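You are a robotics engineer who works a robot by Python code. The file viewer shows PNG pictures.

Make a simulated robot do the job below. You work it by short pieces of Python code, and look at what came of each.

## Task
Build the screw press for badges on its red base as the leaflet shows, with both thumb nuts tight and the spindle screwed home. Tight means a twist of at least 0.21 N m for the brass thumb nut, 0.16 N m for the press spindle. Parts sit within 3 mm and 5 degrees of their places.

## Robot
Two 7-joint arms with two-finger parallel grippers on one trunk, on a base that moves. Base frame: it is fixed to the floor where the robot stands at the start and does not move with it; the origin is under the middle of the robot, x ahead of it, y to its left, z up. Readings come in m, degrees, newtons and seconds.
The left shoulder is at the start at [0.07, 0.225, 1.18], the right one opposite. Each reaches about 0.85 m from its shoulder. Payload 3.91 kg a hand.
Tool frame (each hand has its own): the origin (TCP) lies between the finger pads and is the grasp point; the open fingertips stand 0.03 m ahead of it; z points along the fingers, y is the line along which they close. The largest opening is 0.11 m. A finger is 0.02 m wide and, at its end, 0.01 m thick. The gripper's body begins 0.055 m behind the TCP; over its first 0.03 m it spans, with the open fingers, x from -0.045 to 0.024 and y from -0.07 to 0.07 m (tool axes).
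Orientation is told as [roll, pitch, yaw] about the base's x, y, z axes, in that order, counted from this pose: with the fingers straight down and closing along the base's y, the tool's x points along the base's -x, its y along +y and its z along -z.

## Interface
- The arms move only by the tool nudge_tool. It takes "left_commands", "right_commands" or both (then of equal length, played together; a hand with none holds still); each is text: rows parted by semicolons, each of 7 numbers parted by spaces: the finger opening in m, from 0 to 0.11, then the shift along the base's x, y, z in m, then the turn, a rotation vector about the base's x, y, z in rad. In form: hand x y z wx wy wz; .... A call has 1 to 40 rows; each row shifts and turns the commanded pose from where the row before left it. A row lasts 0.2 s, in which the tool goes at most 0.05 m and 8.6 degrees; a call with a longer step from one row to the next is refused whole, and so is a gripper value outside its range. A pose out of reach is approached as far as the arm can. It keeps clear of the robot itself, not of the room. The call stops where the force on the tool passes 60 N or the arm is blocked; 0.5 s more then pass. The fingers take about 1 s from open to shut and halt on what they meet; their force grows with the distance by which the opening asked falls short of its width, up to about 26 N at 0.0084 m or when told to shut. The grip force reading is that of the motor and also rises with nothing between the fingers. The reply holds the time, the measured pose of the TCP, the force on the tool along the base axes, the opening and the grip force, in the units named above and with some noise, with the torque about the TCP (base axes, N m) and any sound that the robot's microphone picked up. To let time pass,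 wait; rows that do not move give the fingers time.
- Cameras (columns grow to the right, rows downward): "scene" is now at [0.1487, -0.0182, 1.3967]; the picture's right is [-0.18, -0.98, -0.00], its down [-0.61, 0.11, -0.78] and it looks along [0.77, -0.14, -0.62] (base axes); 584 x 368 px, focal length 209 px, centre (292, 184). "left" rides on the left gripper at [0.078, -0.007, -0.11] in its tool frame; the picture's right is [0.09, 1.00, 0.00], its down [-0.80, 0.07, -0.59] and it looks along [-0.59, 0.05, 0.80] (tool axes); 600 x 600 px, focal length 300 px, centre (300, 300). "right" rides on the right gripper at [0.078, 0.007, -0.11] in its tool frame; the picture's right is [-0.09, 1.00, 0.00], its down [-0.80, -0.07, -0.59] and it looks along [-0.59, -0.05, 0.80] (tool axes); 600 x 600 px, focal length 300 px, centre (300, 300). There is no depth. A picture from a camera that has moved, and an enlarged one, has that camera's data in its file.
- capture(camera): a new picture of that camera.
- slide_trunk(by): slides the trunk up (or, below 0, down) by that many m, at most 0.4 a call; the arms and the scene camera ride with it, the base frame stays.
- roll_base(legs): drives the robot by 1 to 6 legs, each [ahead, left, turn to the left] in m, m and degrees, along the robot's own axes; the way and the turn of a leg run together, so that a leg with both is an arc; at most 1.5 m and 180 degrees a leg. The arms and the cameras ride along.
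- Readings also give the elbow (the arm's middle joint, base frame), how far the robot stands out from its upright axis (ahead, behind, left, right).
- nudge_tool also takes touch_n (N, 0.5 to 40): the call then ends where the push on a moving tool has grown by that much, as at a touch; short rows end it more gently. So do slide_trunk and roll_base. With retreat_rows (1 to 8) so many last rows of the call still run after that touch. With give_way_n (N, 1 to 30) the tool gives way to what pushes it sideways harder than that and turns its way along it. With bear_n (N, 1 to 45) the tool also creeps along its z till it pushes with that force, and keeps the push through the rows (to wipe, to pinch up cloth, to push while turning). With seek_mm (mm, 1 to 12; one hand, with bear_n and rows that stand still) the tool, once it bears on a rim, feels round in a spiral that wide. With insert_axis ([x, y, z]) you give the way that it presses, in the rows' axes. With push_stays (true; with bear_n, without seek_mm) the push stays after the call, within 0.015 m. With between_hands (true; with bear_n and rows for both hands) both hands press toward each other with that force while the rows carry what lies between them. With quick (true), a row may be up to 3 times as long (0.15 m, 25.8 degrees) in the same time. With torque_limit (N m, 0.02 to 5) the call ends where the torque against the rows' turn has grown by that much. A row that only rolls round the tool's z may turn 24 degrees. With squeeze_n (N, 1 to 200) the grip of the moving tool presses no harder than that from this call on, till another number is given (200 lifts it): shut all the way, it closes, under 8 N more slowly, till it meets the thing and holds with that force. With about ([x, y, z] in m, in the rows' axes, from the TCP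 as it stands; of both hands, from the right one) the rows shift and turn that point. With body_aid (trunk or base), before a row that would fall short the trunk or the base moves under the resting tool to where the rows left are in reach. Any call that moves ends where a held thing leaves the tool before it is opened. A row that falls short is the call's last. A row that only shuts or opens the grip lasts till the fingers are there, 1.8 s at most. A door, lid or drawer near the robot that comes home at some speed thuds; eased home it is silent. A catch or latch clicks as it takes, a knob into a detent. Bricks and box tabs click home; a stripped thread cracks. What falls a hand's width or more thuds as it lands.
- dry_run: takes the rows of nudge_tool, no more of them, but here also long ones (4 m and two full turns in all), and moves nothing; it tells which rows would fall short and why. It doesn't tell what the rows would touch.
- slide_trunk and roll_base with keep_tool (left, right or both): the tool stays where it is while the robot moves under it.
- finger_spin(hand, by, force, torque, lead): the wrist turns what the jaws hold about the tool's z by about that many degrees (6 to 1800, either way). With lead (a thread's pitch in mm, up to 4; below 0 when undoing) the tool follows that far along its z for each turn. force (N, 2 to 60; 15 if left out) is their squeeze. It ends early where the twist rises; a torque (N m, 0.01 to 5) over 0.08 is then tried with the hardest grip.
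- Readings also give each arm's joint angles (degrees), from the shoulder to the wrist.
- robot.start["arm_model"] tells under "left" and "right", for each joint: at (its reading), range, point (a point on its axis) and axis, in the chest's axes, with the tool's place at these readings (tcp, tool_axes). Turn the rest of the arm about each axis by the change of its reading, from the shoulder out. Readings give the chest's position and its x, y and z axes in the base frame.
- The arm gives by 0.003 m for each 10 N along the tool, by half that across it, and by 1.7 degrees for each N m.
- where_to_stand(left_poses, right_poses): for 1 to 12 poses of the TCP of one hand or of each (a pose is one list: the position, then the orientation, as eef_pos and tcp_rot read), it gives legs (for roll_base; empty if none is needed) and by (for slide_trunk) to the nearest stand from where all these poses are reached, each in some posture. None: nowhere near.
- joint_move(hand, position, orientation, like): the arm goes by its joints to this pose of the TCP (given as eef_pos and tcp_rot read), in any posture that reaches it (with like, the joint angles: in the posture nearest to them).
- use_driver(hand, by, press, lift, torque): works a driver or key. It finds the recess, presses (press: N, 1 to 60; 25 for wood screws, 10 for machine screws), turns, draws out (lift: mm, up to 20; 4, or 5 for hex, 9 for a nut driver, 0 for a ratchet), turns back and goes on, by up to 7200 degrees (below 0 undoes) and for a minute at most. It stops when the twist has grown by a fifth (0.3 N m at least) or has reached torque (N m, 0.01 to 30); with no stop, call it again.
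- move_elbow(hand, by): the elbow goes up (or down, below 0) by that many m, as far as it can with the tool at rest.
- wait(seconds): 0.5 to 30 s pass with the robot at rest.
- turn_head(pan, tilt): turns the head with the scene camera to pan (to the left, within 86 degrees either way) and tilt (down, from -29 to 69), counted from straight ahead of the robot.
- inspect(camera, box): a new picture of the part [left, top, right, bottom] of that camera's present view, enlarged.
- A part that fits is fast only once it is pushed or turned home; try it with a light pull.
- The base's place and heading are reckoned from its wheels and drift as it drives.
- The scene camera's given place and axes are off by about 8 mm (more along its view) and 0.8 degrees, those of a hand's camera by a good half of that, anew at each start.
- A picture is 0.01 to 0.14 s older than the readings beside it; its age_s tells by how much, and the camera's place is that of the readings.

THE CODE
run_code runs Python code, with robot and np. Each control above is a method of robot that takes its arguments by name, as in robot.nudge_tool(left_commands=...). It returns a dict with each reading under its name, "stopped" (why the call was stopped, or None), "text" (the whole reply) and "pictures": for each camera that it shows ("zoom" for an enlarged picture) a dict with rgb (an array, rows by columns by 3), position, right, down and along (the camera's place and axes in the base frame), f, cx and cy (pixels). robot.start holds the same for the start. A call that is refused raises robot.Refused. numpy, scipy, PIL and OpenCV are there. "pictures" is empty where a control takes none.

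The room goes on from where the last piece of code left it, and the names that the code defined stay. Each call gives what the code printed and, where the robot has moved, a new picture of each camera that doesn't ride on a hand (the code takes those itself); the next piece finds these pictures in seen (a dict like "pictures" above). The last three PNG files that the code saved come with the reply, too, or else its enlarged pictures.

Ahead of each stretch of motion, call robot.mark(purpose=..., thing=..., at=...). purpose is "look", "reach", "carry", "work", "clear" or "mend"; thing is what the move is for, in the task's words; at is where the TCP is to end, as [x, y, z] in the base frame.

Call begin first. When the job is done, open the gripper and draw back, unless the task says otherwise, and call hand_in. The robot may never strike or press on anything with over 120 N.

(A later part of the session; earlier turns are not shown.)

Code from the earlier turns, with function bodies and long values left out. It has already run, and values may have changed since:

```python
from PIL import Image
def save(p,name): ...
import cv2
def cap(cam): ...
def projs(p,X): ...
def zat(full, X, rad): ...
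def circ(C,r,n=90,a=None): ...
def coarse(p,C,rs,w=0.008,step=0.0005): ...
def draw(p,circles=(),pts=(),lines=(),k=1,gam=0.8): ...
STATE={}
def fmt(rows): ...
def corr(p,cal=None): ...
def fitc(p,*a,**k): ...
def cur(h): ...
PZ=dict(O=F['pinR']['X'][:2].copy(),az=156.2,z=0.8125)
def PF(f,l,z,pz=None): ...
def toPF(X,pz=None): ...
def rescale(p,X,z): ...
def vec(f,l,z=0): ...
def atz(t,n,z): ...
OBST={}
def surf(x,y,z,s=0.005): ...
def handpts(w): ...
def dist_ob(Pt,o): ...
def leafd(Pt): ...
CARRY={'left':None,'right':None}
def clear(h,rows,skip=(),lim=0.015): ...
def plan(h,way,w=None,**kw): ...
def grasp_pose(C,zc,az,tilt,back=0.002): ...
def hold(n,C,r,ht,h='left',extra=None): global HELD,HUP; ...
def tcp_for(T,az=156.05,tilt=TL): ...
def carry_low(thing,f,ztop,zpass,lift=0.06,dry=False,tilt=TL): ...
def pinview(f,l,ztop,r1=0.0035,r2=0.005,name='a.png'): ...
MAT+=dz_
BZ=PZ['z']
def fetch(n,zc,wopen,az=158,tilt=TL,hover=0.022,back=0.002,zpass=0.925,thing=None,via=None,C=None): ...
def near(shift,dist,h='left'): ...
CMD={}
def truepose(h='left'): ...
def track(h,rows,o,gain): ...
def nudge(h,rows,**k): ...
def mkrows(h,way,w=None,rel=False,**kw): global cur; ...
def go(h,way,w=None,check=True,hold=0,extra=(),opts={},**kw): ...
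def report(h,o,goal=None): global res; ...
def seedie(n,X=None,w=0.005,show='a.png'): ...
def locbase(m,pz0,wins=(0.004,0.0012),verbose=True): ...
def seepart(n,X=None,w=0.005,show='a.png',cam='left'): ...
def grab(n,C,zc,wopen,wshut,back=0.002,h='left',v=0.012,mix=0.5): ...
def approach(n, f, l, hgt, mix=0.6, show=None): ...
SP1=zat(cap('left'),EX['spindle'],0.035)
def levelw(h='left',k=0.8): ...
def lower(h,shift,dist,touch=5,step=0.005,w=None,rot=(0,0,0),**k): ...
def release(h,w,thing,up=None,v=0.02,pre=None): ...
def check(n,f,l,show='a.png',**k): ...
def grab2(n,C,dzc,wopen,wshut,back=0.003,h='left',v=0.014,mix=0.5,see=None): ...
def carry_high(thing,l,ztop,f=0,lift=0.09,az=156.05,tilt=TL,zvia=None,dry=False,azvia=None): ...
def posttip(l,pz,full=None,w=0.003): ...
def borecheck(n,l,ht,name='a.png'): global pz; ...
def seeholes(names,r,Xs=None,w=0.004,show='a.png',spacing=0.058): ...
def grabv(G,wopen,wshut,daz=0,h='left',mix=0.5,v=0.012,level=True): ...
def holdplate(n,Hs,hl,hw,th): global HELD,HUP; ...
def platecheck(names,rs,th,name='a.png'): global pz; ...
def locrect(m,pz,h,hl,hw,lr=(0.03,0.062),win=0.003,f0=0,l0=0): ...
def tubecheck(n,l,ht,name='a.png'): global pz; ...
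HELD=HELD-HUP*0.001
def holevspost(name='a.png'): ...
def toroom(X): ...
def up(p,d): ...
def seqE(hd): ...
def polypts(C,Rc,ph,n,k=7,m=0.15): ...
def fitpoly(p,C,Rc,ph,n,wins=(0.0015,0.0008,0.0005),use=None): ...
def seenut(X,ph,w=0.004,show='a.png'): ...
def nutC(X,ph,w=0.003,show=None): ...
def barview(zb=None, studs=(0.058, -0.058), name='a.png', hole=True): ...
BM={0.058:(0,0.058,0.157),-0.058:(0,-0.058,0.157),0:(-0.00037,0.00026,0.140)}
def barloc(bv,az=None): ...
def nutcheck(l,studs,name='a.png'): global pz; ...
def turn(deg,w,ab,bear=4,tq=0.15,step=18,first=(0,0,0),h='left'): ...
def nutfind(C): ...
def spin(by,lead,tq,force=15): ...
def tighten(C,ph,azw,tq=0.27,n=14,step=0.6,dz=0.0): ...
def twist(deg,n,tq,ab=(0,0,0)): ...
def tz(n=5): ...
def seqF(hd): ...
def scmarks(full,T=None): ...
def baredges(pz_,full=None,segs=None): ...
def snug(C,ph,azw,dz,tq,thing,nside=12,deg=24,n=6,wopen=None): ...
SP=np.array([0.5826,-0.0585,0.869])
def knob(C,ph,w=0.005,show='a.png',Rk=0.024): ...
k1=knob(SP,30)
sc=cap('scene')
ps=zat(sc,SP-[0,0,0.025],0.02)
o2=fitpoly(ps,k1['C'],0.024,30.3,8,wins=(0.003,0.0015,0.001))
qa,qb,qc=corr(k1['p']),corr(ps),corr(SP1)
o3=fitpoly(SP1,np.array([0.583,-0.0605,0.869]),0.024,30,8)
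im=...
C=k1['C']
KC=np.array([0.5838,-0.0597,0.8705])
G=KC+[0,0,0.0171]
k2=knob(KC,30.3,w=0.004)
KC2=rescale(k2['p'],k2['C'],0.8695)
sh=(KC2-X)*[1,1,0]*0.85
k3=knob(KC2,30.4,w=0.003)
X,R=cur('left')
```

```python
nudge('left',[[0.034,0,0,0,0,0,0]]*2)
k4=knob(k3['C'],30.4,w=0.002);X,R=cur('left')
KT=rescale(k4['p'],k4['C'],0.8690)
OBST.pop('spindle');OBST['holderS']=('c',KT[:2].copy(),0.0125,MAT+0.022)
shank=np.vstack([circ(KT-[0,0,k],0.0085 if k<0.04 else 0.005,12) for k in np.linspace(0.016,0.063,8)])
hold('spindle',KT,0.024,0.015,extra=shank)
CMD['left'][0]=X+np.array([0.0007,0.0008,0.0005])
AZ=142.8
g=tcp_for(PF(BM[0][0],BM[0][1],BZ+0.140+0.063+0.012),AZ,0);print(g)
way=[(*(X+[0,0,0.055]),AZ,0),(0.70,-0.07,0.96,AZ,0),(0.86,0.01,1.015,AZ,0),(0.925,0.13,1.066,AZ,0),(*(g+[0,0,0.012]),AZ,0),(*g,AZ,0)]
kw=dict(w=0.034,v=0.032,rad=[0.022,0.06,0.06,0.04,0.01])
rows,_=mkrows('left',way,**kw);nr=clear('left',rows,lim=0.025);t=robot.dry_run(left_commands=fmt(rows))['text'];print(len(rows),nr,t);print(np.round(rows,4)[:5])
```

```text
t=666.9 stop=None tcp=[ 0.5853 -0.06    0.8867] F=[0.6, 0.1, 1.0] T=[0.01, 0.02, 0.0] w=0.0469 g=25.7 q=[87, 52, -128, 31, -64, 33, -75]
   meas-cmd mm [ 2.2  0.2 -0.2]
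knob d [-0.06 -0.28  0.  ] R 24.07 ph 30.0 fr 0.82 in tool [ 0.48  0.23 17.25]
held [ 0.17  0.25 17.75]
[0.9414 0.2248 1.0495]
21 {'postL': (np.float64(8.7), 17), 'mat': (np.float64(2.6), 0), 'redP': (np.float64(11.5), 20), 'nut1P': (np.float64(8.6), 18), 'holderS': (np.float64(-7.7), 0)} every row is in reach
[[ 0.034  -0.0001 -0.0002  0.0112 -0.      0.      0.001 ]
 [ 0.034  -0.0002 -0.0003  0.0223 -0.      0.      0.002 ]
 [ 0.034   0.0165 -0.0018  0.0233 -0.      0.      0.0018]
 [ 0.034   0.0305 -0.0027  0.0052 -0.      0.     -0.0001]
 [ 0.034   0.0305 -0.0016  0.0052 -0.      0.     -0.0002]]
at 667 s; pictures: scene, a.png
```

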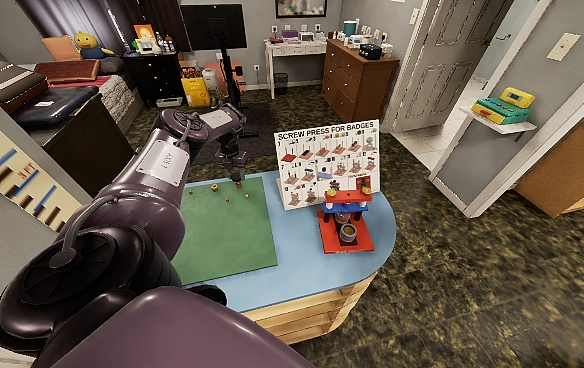

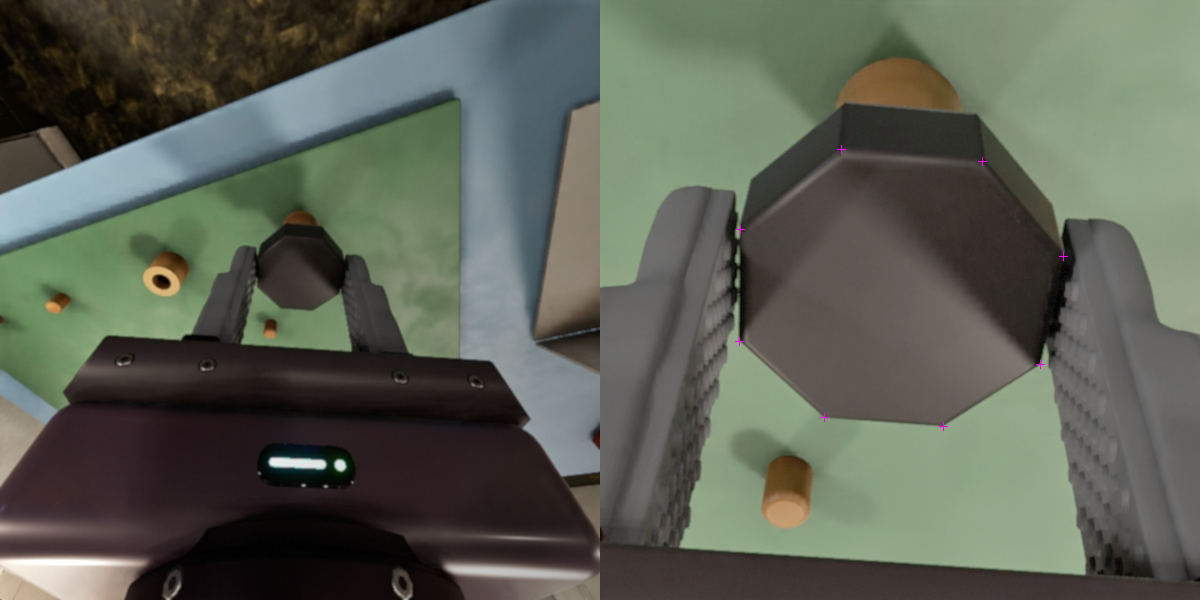

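```python
X,R=cur('left');pre=[[0.034,0,0,z,0,0,0] for z in (0.004,0.006,0.007,0.009,0.011)]
C_sav=CMD['left'][0].copy();CMD['left'][0]=C_sav+[0,0,0.037]
way=[(*(C_sav+[0,0,0.068]),AZ,0),(0.70,-0.07,0.968,AZ,0),(0.86,0.01,1.02,AZ,0),(0.955,0.145,1.07,AZ,0),(*(g+[0,0,0.014]),AZ,0),(*g,AZ,0)]
kw=dict(w=0.034,v=0.032,rad=[0.022,0.06,0.06,0.04,0.01])
rows,gg=mkrows('left',way,**kw);CMD['left'][0]=C_sav;rows=pre+rows
nr=clear('left',rows,lim=0.025);t=robot.dry_run(left_commands=fmt(rows))['text'];print(len(rows),nr,t)
if 'every row' in t and all(a>8 or b<2 for a,b in nr.values()):
    robot.mark(purpose='carry',thing='press spindle',at=(g-[0,0,0.03]).tolist());o=nudge('left',rows);STATE['left']=(AZ,0,0.034)
    X,R=cur('left');k5=knob(X+R@HELD,30,w=0,show='a.png')
    sc=cap('scene');ps=zat(sc,X-[0,0,0.06],0.02);Image.fromarray(cv2.resize(ps['rgb'],None,fx=2,fy=2,interpolation=cv2.INTER_CUBIC)).save('b.png')
```

```text
25 {'postL': (np.float64(22.0), 22), 'mat': (np.float64(0.2), 0), 'redP': (np.float64(11.5), 24), 'nut1P': (np.float64(15.9), 22), 'holderS': (np.float64(-7.5), 0)} every row is in reach
t=673.1 stop=None tcp=[0.9413 0.2251 1.0483] F=[-0.1, 0.5, -1.6] T=[-0.02, -0.03, 0.02] w=0.0468 g=26.1 q=[115, 20, -128, 69, -72, 32, -16]
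   meas-cmd mm [-0.1  0.2 -1. ]
knob d [0.04 0.01 0.  ] R 24.05 ph 30.3 fr 0.96 in tool [ 0.15  0.28 17.75]
at 673 s; pictures: scene, a.png, b.png
```

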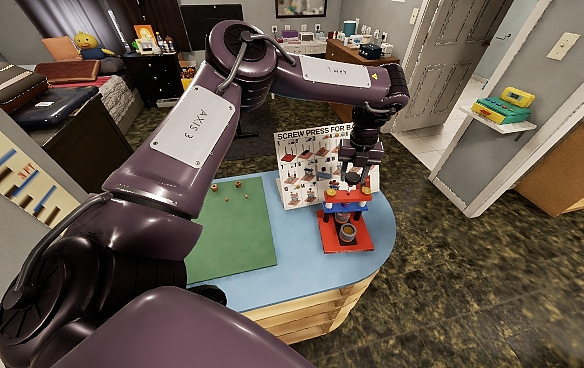

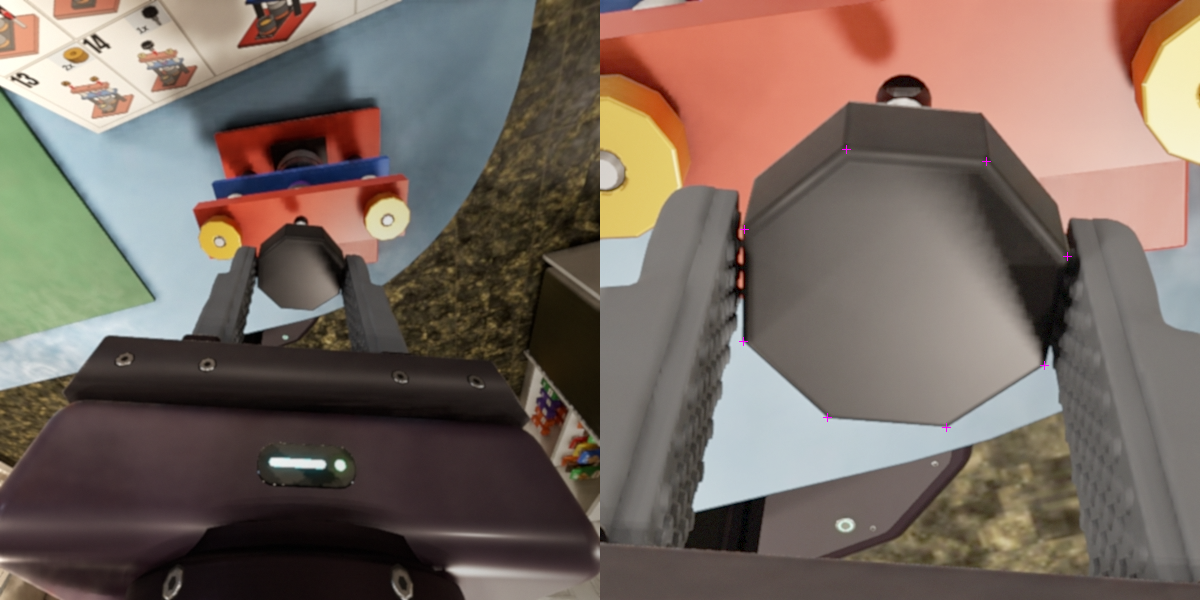

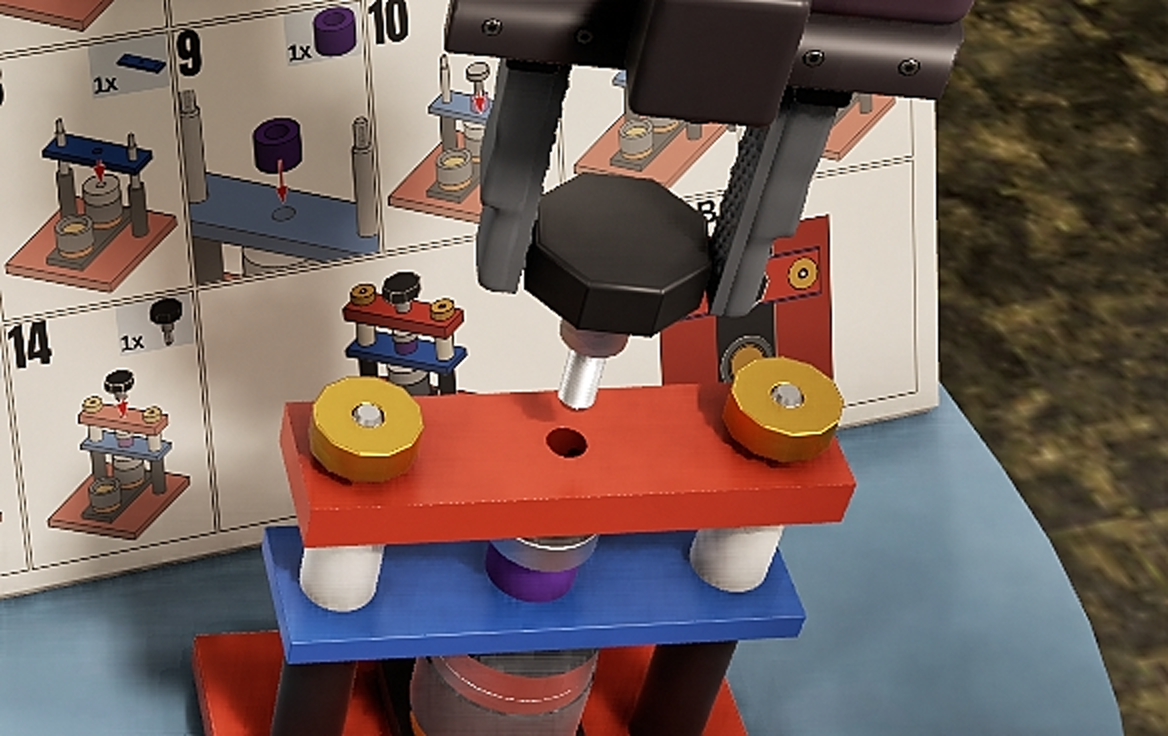

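```python
X,R=cur('left');KT=X+R@np.array([0.00015,0.00028,0.01775]);dn=-R@HUP
bv=barview(studs=(0.058,-0.058),hole=False,name=None);pz=barloc(bv)
full=cap('left');ph_=zat(full,KT+dn*0.066,0.01)
Hh=PF(*BM[0][:2],pz['z']+0.140,pz)
im1=draw(ph_,[(Hh,0.00545),(KT+dn*0.060,0.005,(255,255,0)),(KT+dn*0.0612,0.0038,(0,255,0))],k=1)
sc=cap('scene');ps=zat(sc,KT+dn*0.05,0.01)
oh=fitc(ps,coarse(ps,Hh,[0.0054],0.003),0.0054,(0.001,0.0006));print('scene hole',(oh['C']-Hh)*1000,oh['r'])
off=oh['C']-Hh
im2=draw(ps,[(Hh+off,0.00545),(KT+off+dn*0.060,0.005,(255,255,0)),(KT+off+dn*0.038,0.0085,(255,255,0))],pts=polypts(KT+off,0.024,30.3,8,2,0)[0][::2],k=4)
c=projs(corr(ps),KT+dn*0.04)[0]*4;c=c.astype(int);im2=im2[max(0,c[1]-400):c[1]+400,c[0]-300:c[0]+300]
Image.fromarray(np.hstack([im1,ph_['rgb']])).save('a.png');Image.fromarray(im2).save('b.png')
print('tip-hole (model)',np.round((toPF(KT+dn*0.061,pz)-[BM[0][0],BM[0][1],pz['z']+0.14])*1000,2),np.degrees(dn[:2]))
```

```text
0.058 [ -0.31  57.68 973.8 ] 3.03 1.0
-0.058 [ -0.33 -57.64 973.8 ] 3.05 1.0
bar [-0.8   0.09 -1.11] 156.04 res [ 0.   0.1 -0.  -0.1 -0.9 -0. ]
scene hole [-2.5692  2.795   0.    ] 0.005433324044892381
tip-hole (model) [ 1.21 -0.28 13.88] [-0.1793  0.0257]
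at 673 s; pictures: a.png, b.png
```

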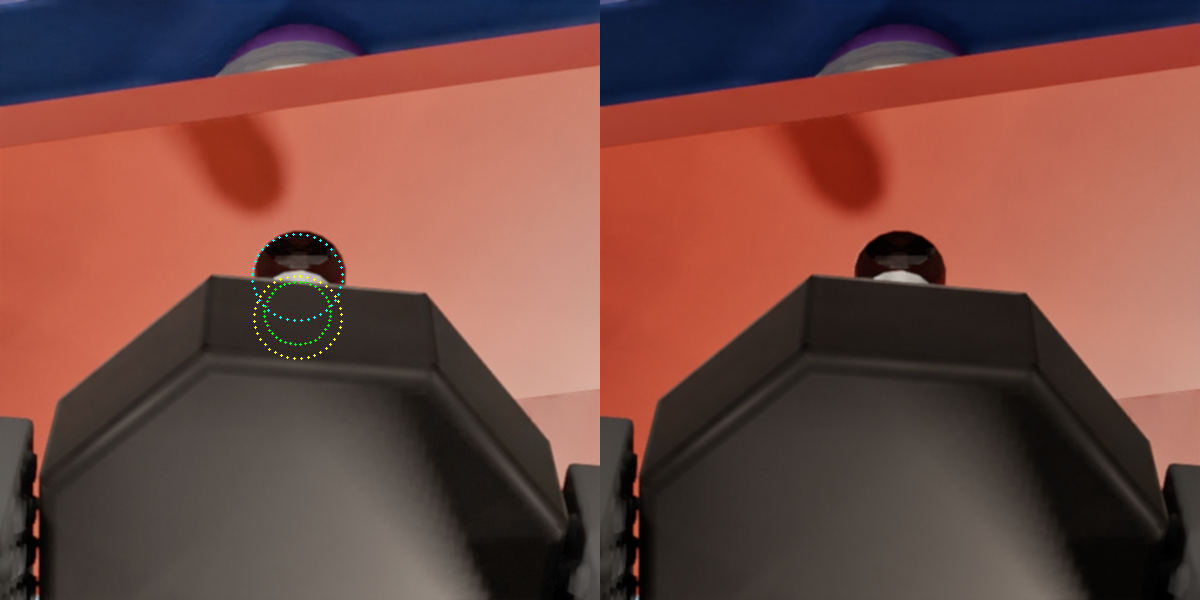

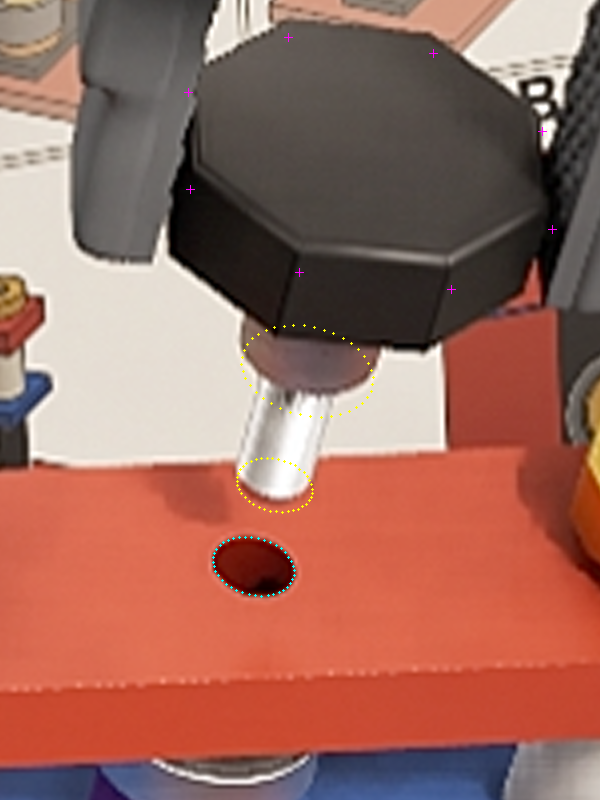

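```python
BM[0]=(-0.00021,0.00077,0.14);HELD=np.array([0.00145,0.00028,0.0155]);TIPT=np.array([0.00135,0.00025,0.0775])
def spcheck(show=True):
    global pz
    bv=barview(studs=(0.058,-0.058),hole=False,name=None);pz=barloc(bv);X,R=cur('left');T_=X+R@TIPT
    e=toPF(T_,pz)-[BM[0][0],BM[0][1],pz['z']+0.14];ct=toPF(np.r_[PZ['O'],0]+CMD['left'][0]-truepose()[0])
    print('tip-hole',np.round(e*1000,2),'lean',np.round(np.degrees(R[:2,2]),2),'cmd-true',np.round(ct*1000,1))
    if show:
        Hh=PF(*BM[0][:2],pz['z']+0.140,pz);full=cap('left');p1=zat(full,Hh,0.01);sc=cap('scene');p2=zat(sc,Hh+[0,0,0.02],0.01)
        c=(projs(corr(p2),Hh+[0,0,0.02])[0]*4).astype(int);im2=cv2.resize(p2['rgb'],None,fx=4,fy=4,interpolation=cv2.INTER_CUBIC)[c[1]-300:c[1]+300,c[0]-300:c[0]+300]
        Image.fromarray(np.hstack([draw(p1,[(Hh,0.00545)]),im2])).save('a.png')
    return e,ct
e,ct=spcheck(False)
near(-vec(e[0]+0.3*ct[0],e[1]+0.3*ct[1],0),e[2]-0.003)
e,ct=spcheck()
```

```text
0.058 [ -0.31  57.68 973.8 ] 3.03 1.0
-0.058 [ -0.33 -57.64 973.8 ] 3.05 1.0
bar [-0.8   0.09 -1.11] 156.04 res [ 0.   0.1 -0.  -0.1 -0.9 -0.1]
tip-hole [ 1.92 -0.54 15.13] lean [-0.03  0.07] cmd-true [-1.   0.3 -0.1]
t=674.2 stop=None tcp=[0.9433 0.2251 1.037 ] F=[-1.1, 0.5, -1.4] T=[0.03, 0.02, 0.01] w=0.0468 g=26.0 q=[114, 20, -128, 69, -71, 31, -15]
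   meas-cmd mm [ 0.5  1.1 -0.1]
0.058 [ -0.74  58.21 973.8 ] 3.03 1.0
-0.058 [ -0.95 -57.45 973.8 ] 3.05 1.0
bar [-1.08  0.42 -0.52] 155.95 res [-0.1  0.1  0.1 -0.1 -0.4 -0.6]
tip-hole [ 0.4  -1.92  3.24] lean [-0.03  0.21] cmd-true [-1.   1.6 -0.4]
at 674 s; pictures: scene, a.png
```

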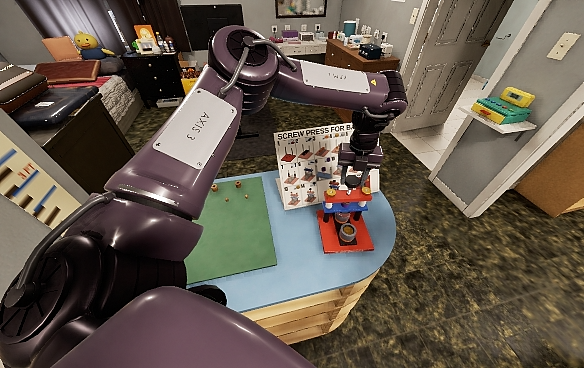

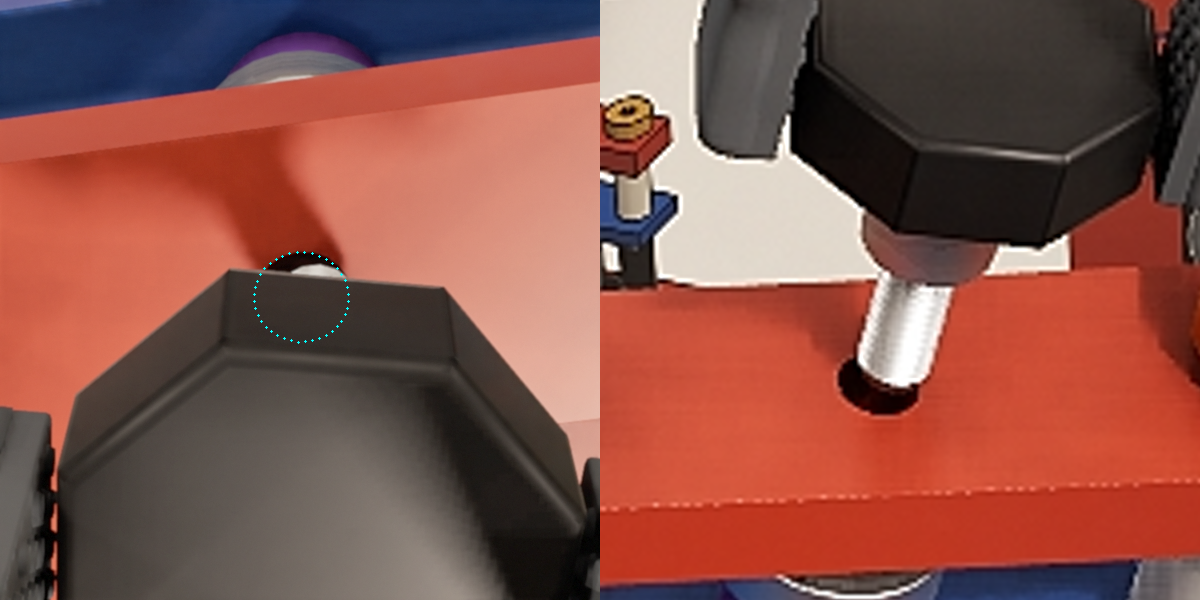

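```python
nudge('left',[[0.034,*vec(-0.0001,0.0013,-0.0013),0,0,0]])
e,ct=spcheck()
```

```text
t=674.9 stop=None tcp=[0.9427 0.2232 1.0355] F=[0.0, -0.5, -0.7] T=[-0.03, -0.03, 0.0] w=0.0468 g=25.9 q=[114, 21, -127, 70, -71, 31, -15]
   meas-cmd mm [ 0.3  0.4 -0.3]
0.058 [ -0.49  58.19 973.8 ] 3.03 1.0
-0.058 [ -0.42 -57.31 973.8 ] 3.04 1.0
bar [-0.8   0.49 -0.76] 156.08 res [ 0.1  0.  -0.1 -0.  -0.6  0.2]
tip-hole [-0.17  0.21  1.93] lean [-0.02  0.  ] cmd-true [-0.7  0.9 -0.5]
at 675 s; pictures: scene, a.png
```

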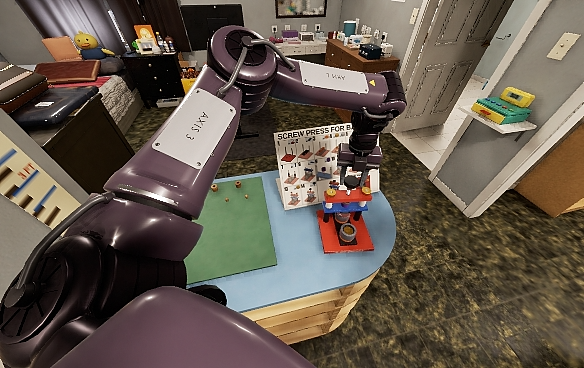

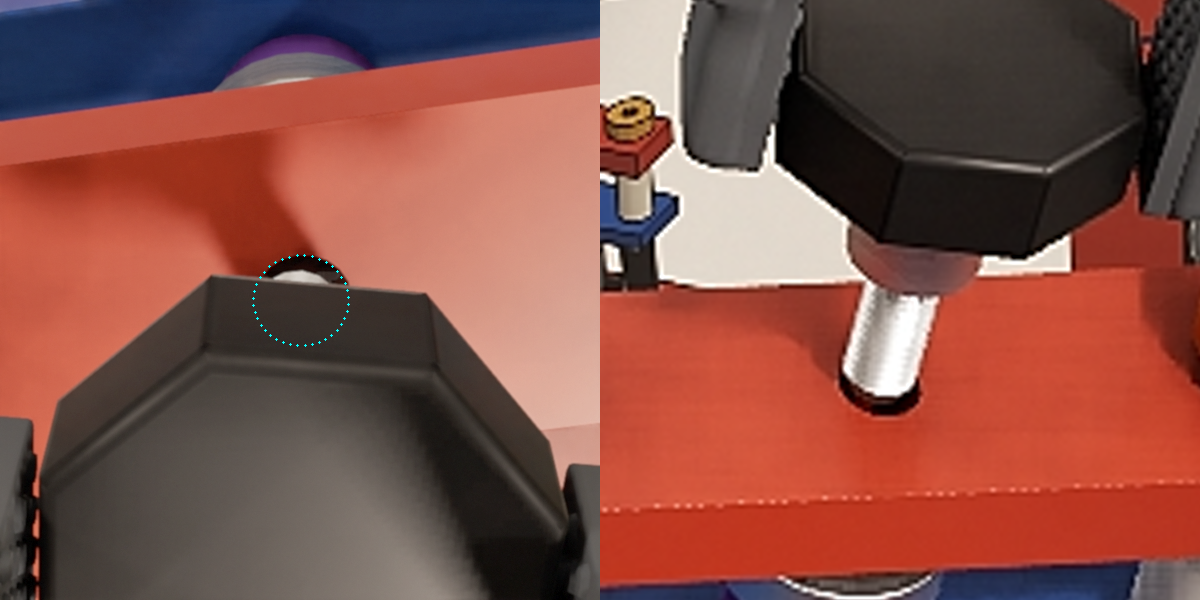

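```python
o=lower('left',vec(0.0004,-0.0005,-0.001),0.027,touch=4,step=0.003)
e,ct=spcheck()
```

```text
t=677.2 stop=stopped in row 9 (left hand): the force on the tool changed  tcp=[0.9428 0.223  1.0162] F=[0.6, 1.9, -1.0] T=[0.0, -0.01, 0.02] w=0.0465 g=25.9 q=[112, 21, -127, 70, -69, 29, -14]
   meas-cmd mm [ 0.5 -0.5  0. ]
   moved mm [  0.1  -0.2 -19.3]
0.058 [ -1.02  59.25 973.8 ] 3.04 1.0
-0.058 [ -1.02 -56.97 973.8 ] 3.06 1.0
bar [-0.87  1.12  0.31] 156.05 res [-0.  -0.   0.   0.   0.3  0. ]
tip-hole [ -0.34  -0.48 -18.41] lean [0.09 0.15] cmd-true [-0.2  0.9  0.3]
at 677 s; pictures: scene, a.png
```

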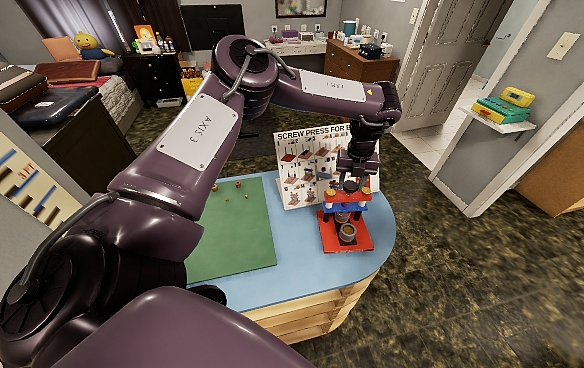

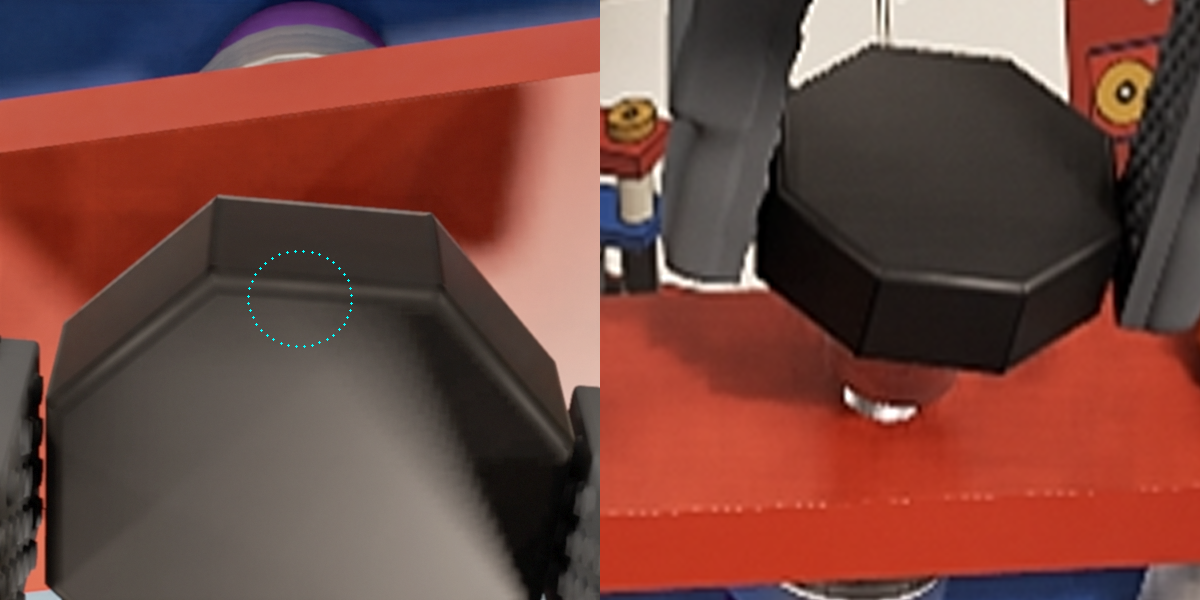

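```python
X,R=cur('left');ab=R@np.array([0.0014,0.00026,0.04]);K0=X+R@HELD;print(K0)
robot.mark(purpose='work',thing='press spindle',at=(X-[0,0,0.007]).tolist())
o=turn(135,0.034,ab,bear=4,tq=0.15,first=vec(0.0002,-0.0003,0))
X,R=cur('left');k6=knob(X+R@HELD,30.3,w=0.003,Rk=0.0236);print(k6['C']-K0,np.degrees(R[:2,2]))
sc=cap('scene');p2=zat(sc,K0-[0,0,0.025],0.01);Image.fromarray(cv2.resize(p2['rgb'],None,fx=2,fy=2,interpolation=cv2.INTER_CUBIC)).save('b.png')
```

```text
[0.9418 0.2241 1.0007]
t=679.5 stop=None tcp=[0.9385 0.2264 1.0149] F=[-0.1, -0.1, 1.3] T=[-0.15, 0.05, 0.02] w=0.0466 g=26.2 q=[121, 14, -148, 74, -48, 41, -136]
   az 7.803284880040133 None
knob d [0.07 0.2  0.  ] R 23.55 ph 30.2 fr 0.84 in tool [ 1.54  0.09 15.5 ]
[-0.0017  0.0023 -0.0013] [ 0.1029 -0.1369]
at 679 s; pictures: scene, a.png, b.png
```

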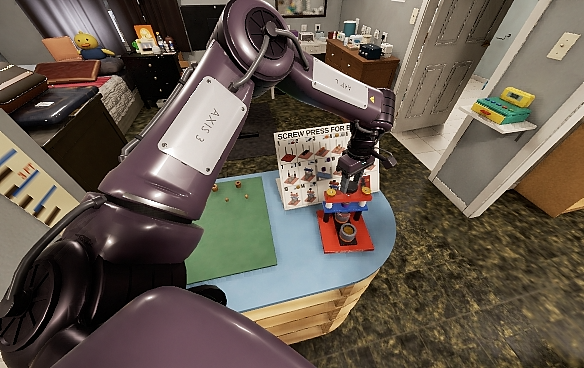

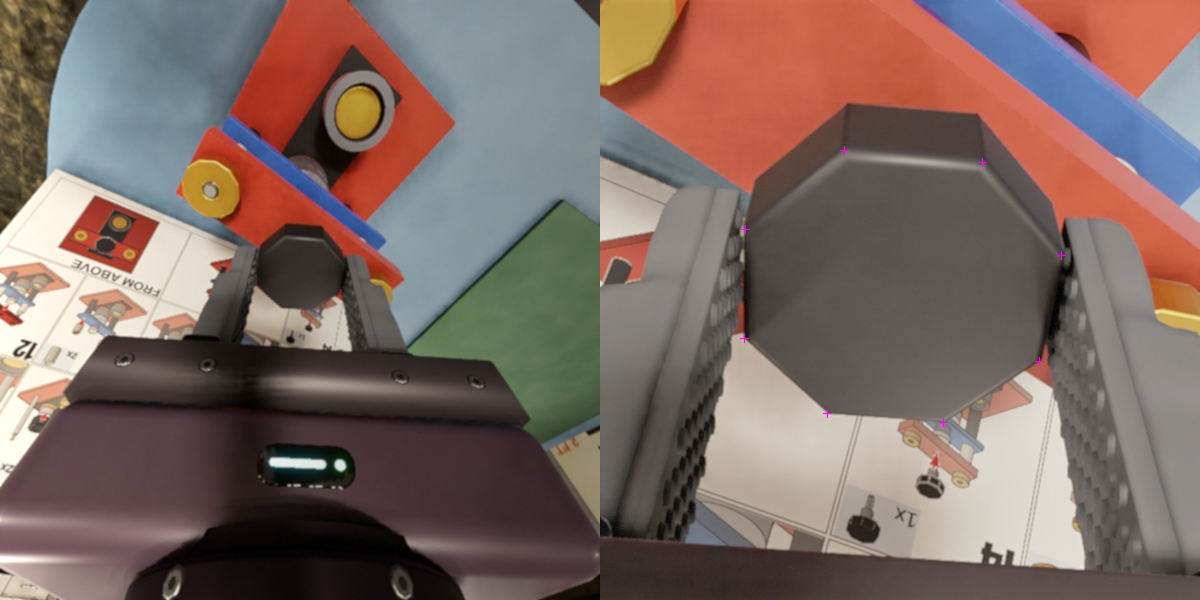

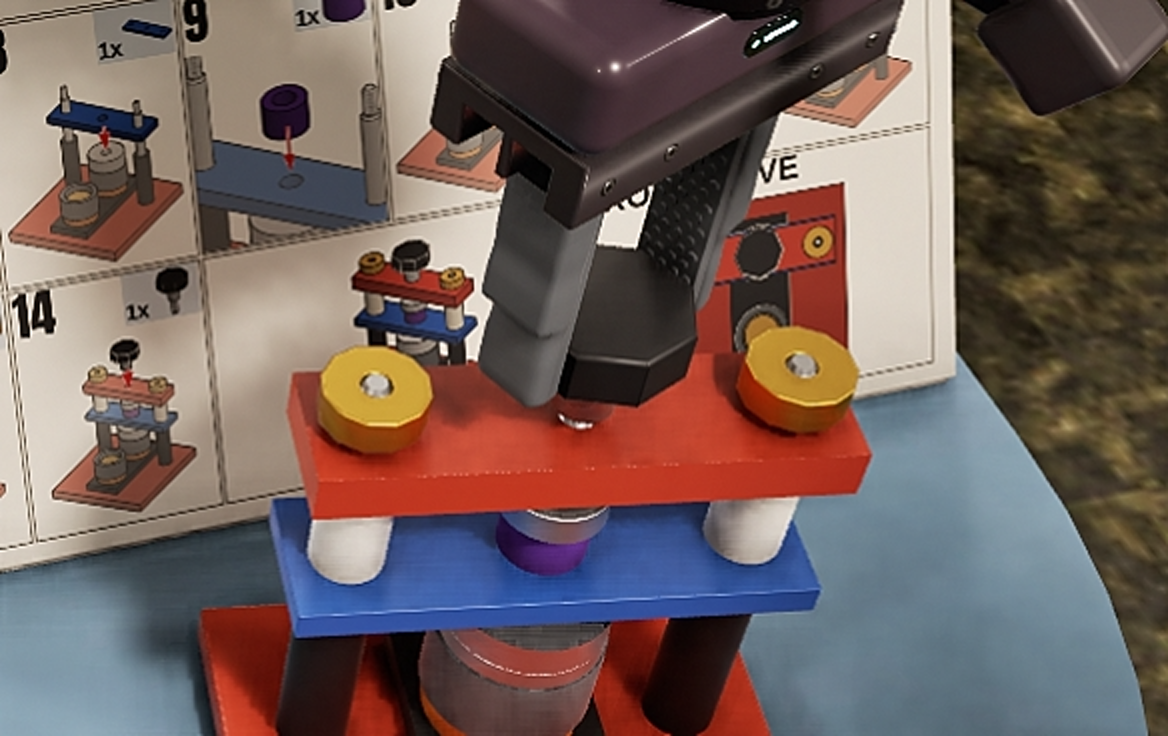

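```python
X,R=cur('left');CARRY['left']=None
bv=barview(studs=(-0.058,),hole=False,name=None);S_=bv[-0.058]['C'];print('knob-stud',np.round((toPF(k6['C'])-toPF(S_))*1000,2))
sh=(k6['C']-X)*[1,1,0]+[0,0,0.0008]
rows=[[0.056,0,0,0,0,0,0],[0.056,*sh,0,0,0]]+[[0.056,0,0,0,0,0,np.radians(135/7)]]*7
CMD['left']=[X,R];o=nudge('left',rows);X,R=cur('left');STATE['left']=(np.degrees(np.arctan2(R[1,0],R[0,0])),0,0.056);CMD['left']=[X,R]
bv=barview(studs=(0.058,-0.058),hole=False,name=None);pz=barloc(bv)
Kx=PF(*BM[0][:2],pz['z']+0.1825,pz);k7=knob(Kx,30.2,w=0.003,Rk=0.0236);print('knob in press',np.round(toPF(k7['C'],pz)*1000,2),STATE)
```

```text
-0.058 [  0.74 -58.49 973.8 ] 3.0 0.98
knob-stud [ 0.47 58.57 25.61]
t=682.1 stop=None tcp=[0.9419 0.2259 1.0143] F=[0.2, 0.1, 0.0] T=[0.0, 0.02, 0.0] w=0.0555 g=0.1 q=[108, 22, -120, 66, -75, 24, -18]
   meas-cmd mm [ 1.5 -0.5 -1.1]
0.058 [ -1.08  58.06 973.8 ] 3.03 1.0
-0.058 [ -0.88 -57.7  973.8 ] 3.04 1.0
bar [-1.16  0.21 -0.33] 156.14 res [ 0.1 -0.  -0.1  0.  -0.3  0.6]
knob d [0.51 0.17 0.  ] R 23.72 ph 30.4 fr 1.0 in tool [-1.14 -0.37 15.33]
knob in press [ -0.61   0.41 998.97] {'left': (np.float64(143.1526460885944), 0, 0.056), 'right': (-65.80000000000001, 0, 0.11)}
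at 682 s; pictures: scene, a.png
```

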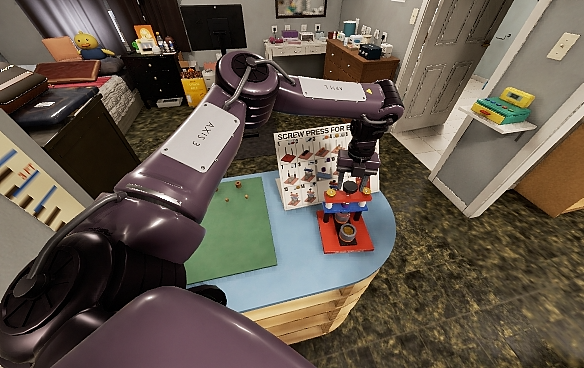

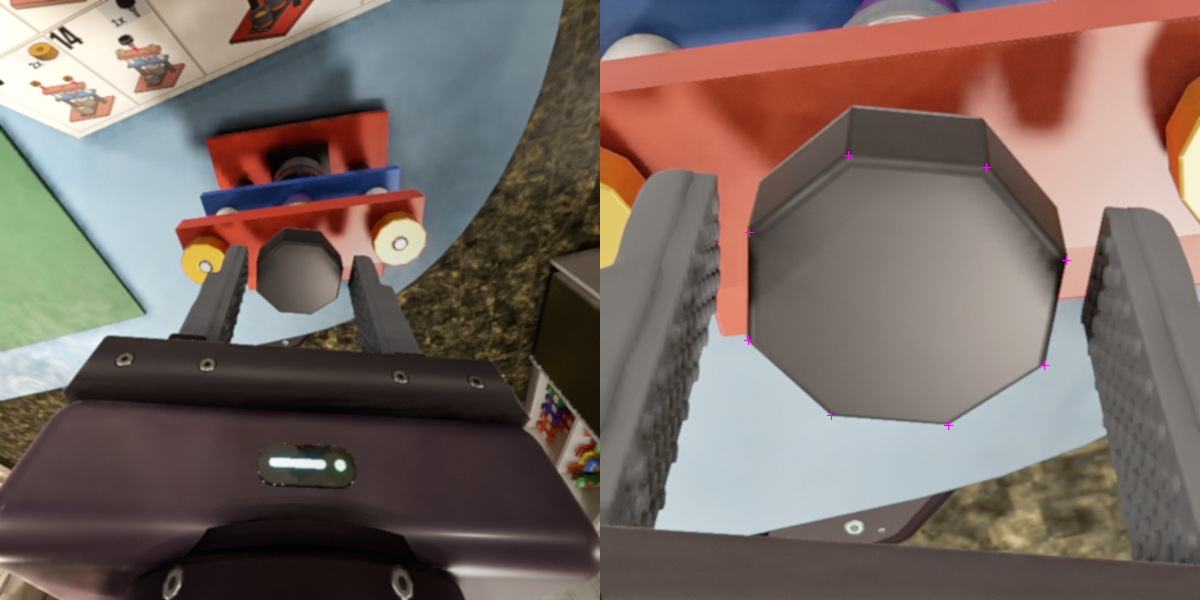

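```python
o=spin(1800,1.5,0.25);print(o['stopped'],o['left_eef_pos'])
def knobfind(C):
    full=cap('left');p=zat(full,C,0.034);C_=coarse(p,C,[0.023],0.003);best=None
    for ph in np.arange(0,45,5.):
        try:
            o=fitpoly(p,C_,0.0236,ph,8,wins=(0.002,0.001,0.0006))
            if best is None or o['fr']>best['fr']: best=o
        except Exception: pass
    return knob(best['C'],best['ph'],w=0,Rk=0.0236)
k8=knobfind(k7['C']-[0,0,0.0042])
sc=cap('scene');p2=zat(sc,K0-[0,0,0.025],0.01);Image.fromarray(cv2.resize(p2['rgb'],None,fx=2,fy=2,interpolation=cv2.INTER_CUBIC)).save('b.png')
```

```text
t=745.9 stop=None tcp=[0.9416 0.2249 1.0122] F=[0.7, 1.3, 0.1] T=[-0.02, 0.04, -0.03] w=0.0708 g=0.1 q=[111, 20, -128, 68, -70, 29, -165]
    {'fingers rolled': 1050.0, 'strokes': 7}
['fingers rolled: 1050.0', 'strokes: 7']
None [0.9424, 0.2255, 1.0122]
knob d [0.01 0.02 0.  ] R 23.61 ph 14.1 fr 0.88 in tool [-1.56 -0.35 17.43]
at 746 s; pictures: scene, a.png, b.png
```

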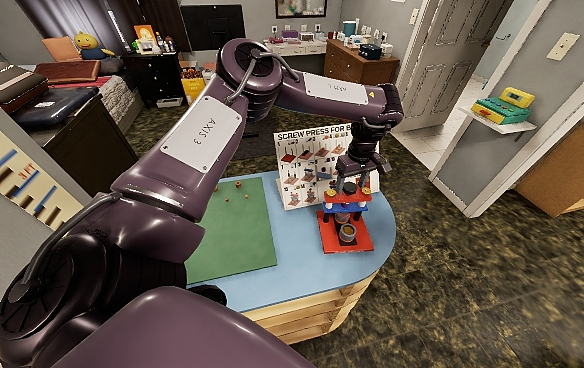

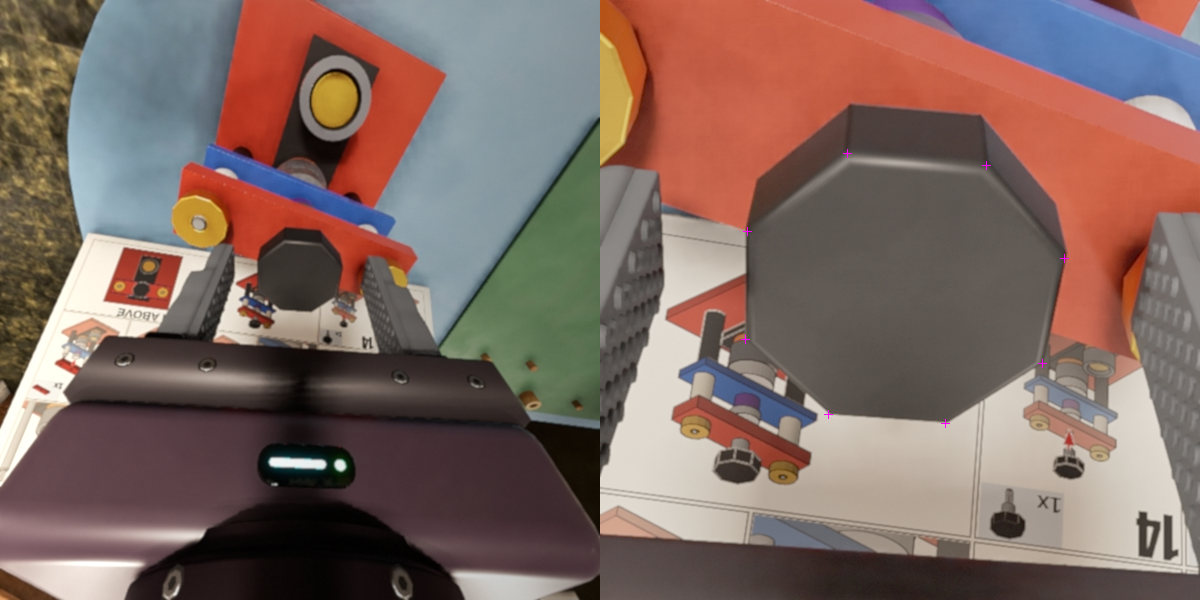

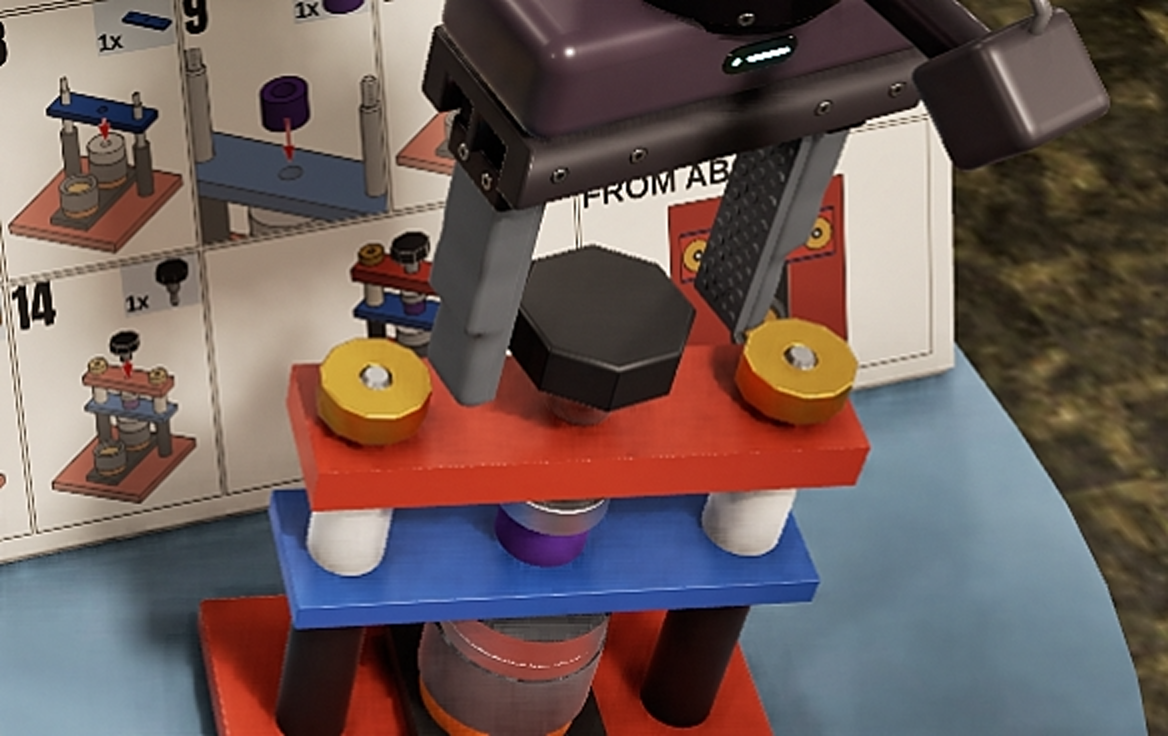

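```python
o=spin(1080,1.5,0.25);print(o['stopped'],o['left_eef_pos'])
k9=knobfind(k8['C']-[0,0,0.002]);print(STATE)
sc=cap('scene');p2=zat(sc,K0-[0,0,0.025],0.01);Image.fromarray(cv2.resize(p2['rgb'],None,fx=2,fy=2,interpolation=cv2.INTER_CUBIC)).save('b.png')
```

```text
t=780.5 stop=the twist at the wrist rose to the torque asked for tcp=[0.941  0.2249 1.012 ] F=[0.0, 0.6, 0.1] T=[0.0, -0.01, -0.02] w=0.0707 g=0.0 q=[100, 23, -106, 62, -84, 13, -10]
    {'fingers rolled': 234.0, 'strokes': 4}
['fingers rolled: 234.0', 'strokes: 4', 'stopped: the twist at the wrist rose to the torque asked for']
the twist at the wrist rose to the torque asked for [0.9422, 0.2257, 1.0118]
knob d [ 0.02 -0.01  0.  ] R 23.86 ph -8.1 fr 0.95 in tool [-0.96  0.26 19.27]
{'left': (np.float64(155.75854845400795), 0, 0.0707), 'right': (-65.80000000000001, 0, 0.11)}
at 780 s; pictures: scene, a.png, b.png
```

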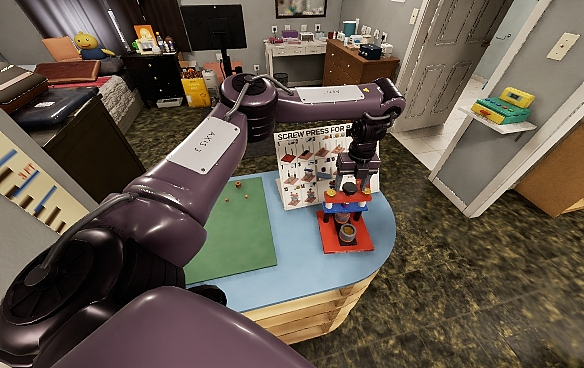

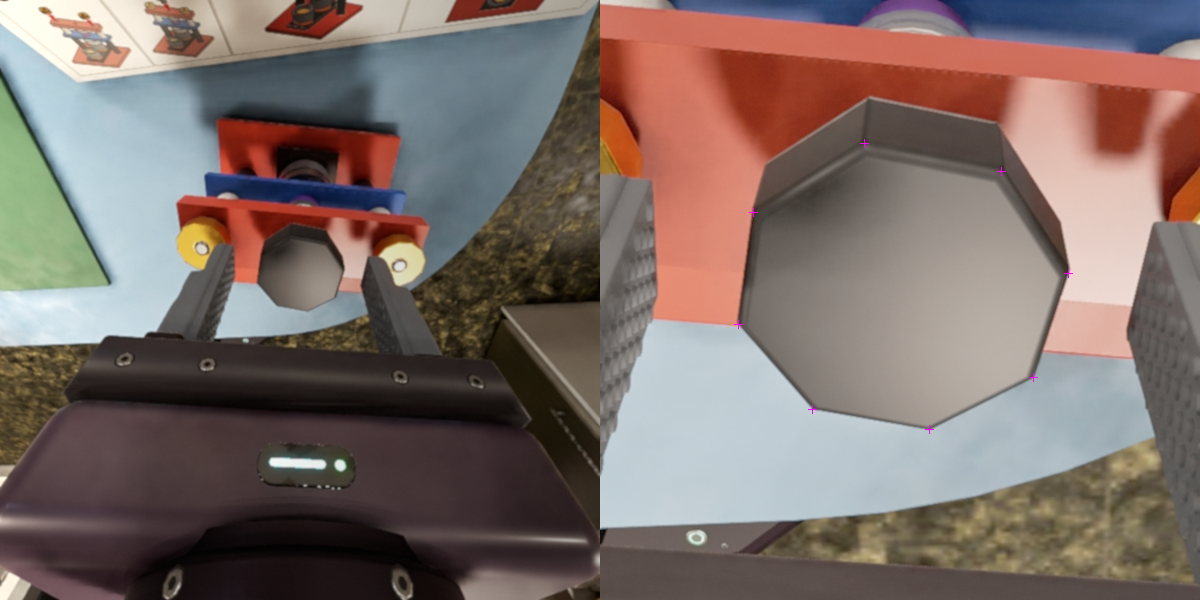

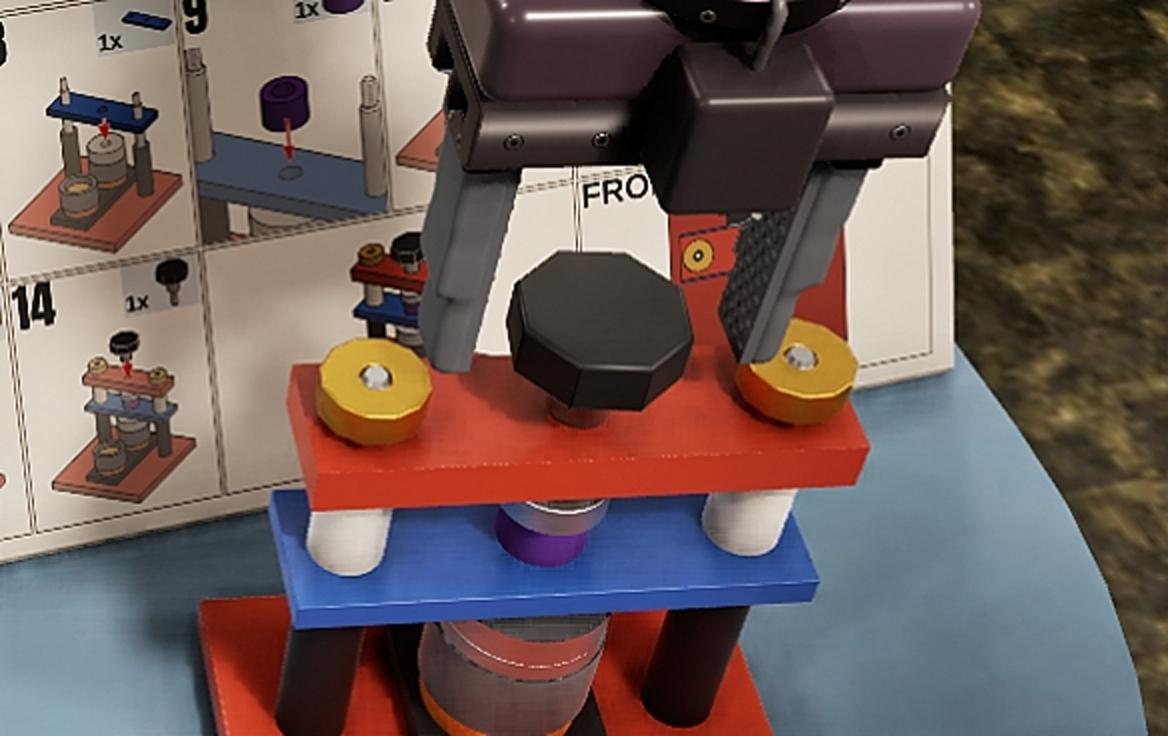

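```python
X,R=cur('left');a0=STATE['left'][0];CMD['left']=[X,R]
OBST['knobP']=('c',PF(0,0,0)[:2],0.024,BZ+0.178)
g=np.array([1.02,0.11,1.10])
way=[(*(X+[0,0,0.05]),a0-3,0,0.0707),(*g,140,12,0.085)]
kw=dict(v=0.03,rad=[0.025])
rows,_=mkrows('left',way,**kw);nr=clear('left',rows,lim=0.03);t=robot.dry_run(left_commands=fmt(rows))['text'];print(len(rows),nr,t)
if 'every row' in t and all(a>5 for a,b in nr.values()):
    robot.mark(purpose='clear',thing='press spindle',at=g.tolist());go('left',way,**kw)
    lf=cap('left');sc=cap('scene');Cp=PF(-0.01,0,BZ+0.09)
    z1=zat(lf,Cp,0.09);z2=zat(sc,Cp,0.10);z3=zat(sc,PF(0,0,BZ+0.14),0.02)
    save(z1,'a.png');Image.fromarray(cv2.resize(z2['rgb'],None,fx=2,fy=2,interpolation=cv2.INTER_CUBIC)).save('b.png');Image.fromarray(cv2.resize(z3['rgb'],None,fx=2,fy=2,interpolation=cv2.INTER_CUBIC)).save('c.png')
```

```text
9 {'postL': (np.float64(12.2), 0), 'postR': (np.float64(13.1), 0), 'redP': (np.float64(27.3), 0), 'nut1P': (np.float64(12.0), 0), 'nut2P': (np.float64(10.4), 0), 'knobP': (np.float64(9.6), 0)} every row is in reach
t=783.1 stop=None tcp=[1.0211 0.1089 1.0999] rot_err=[0.08 0.27 0.16] F=[-0.8, -0.9, 0.2] T=[-0.02, 0.02, 0.0] w=0.085 g=0.0 q=[132, 35, -120, 115, -75, 16, 10]
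   meas-cmd mm [ 1.  -1.1 -0.1]
at 783 s; pictures: scene, a.png, b.png, c.png
```

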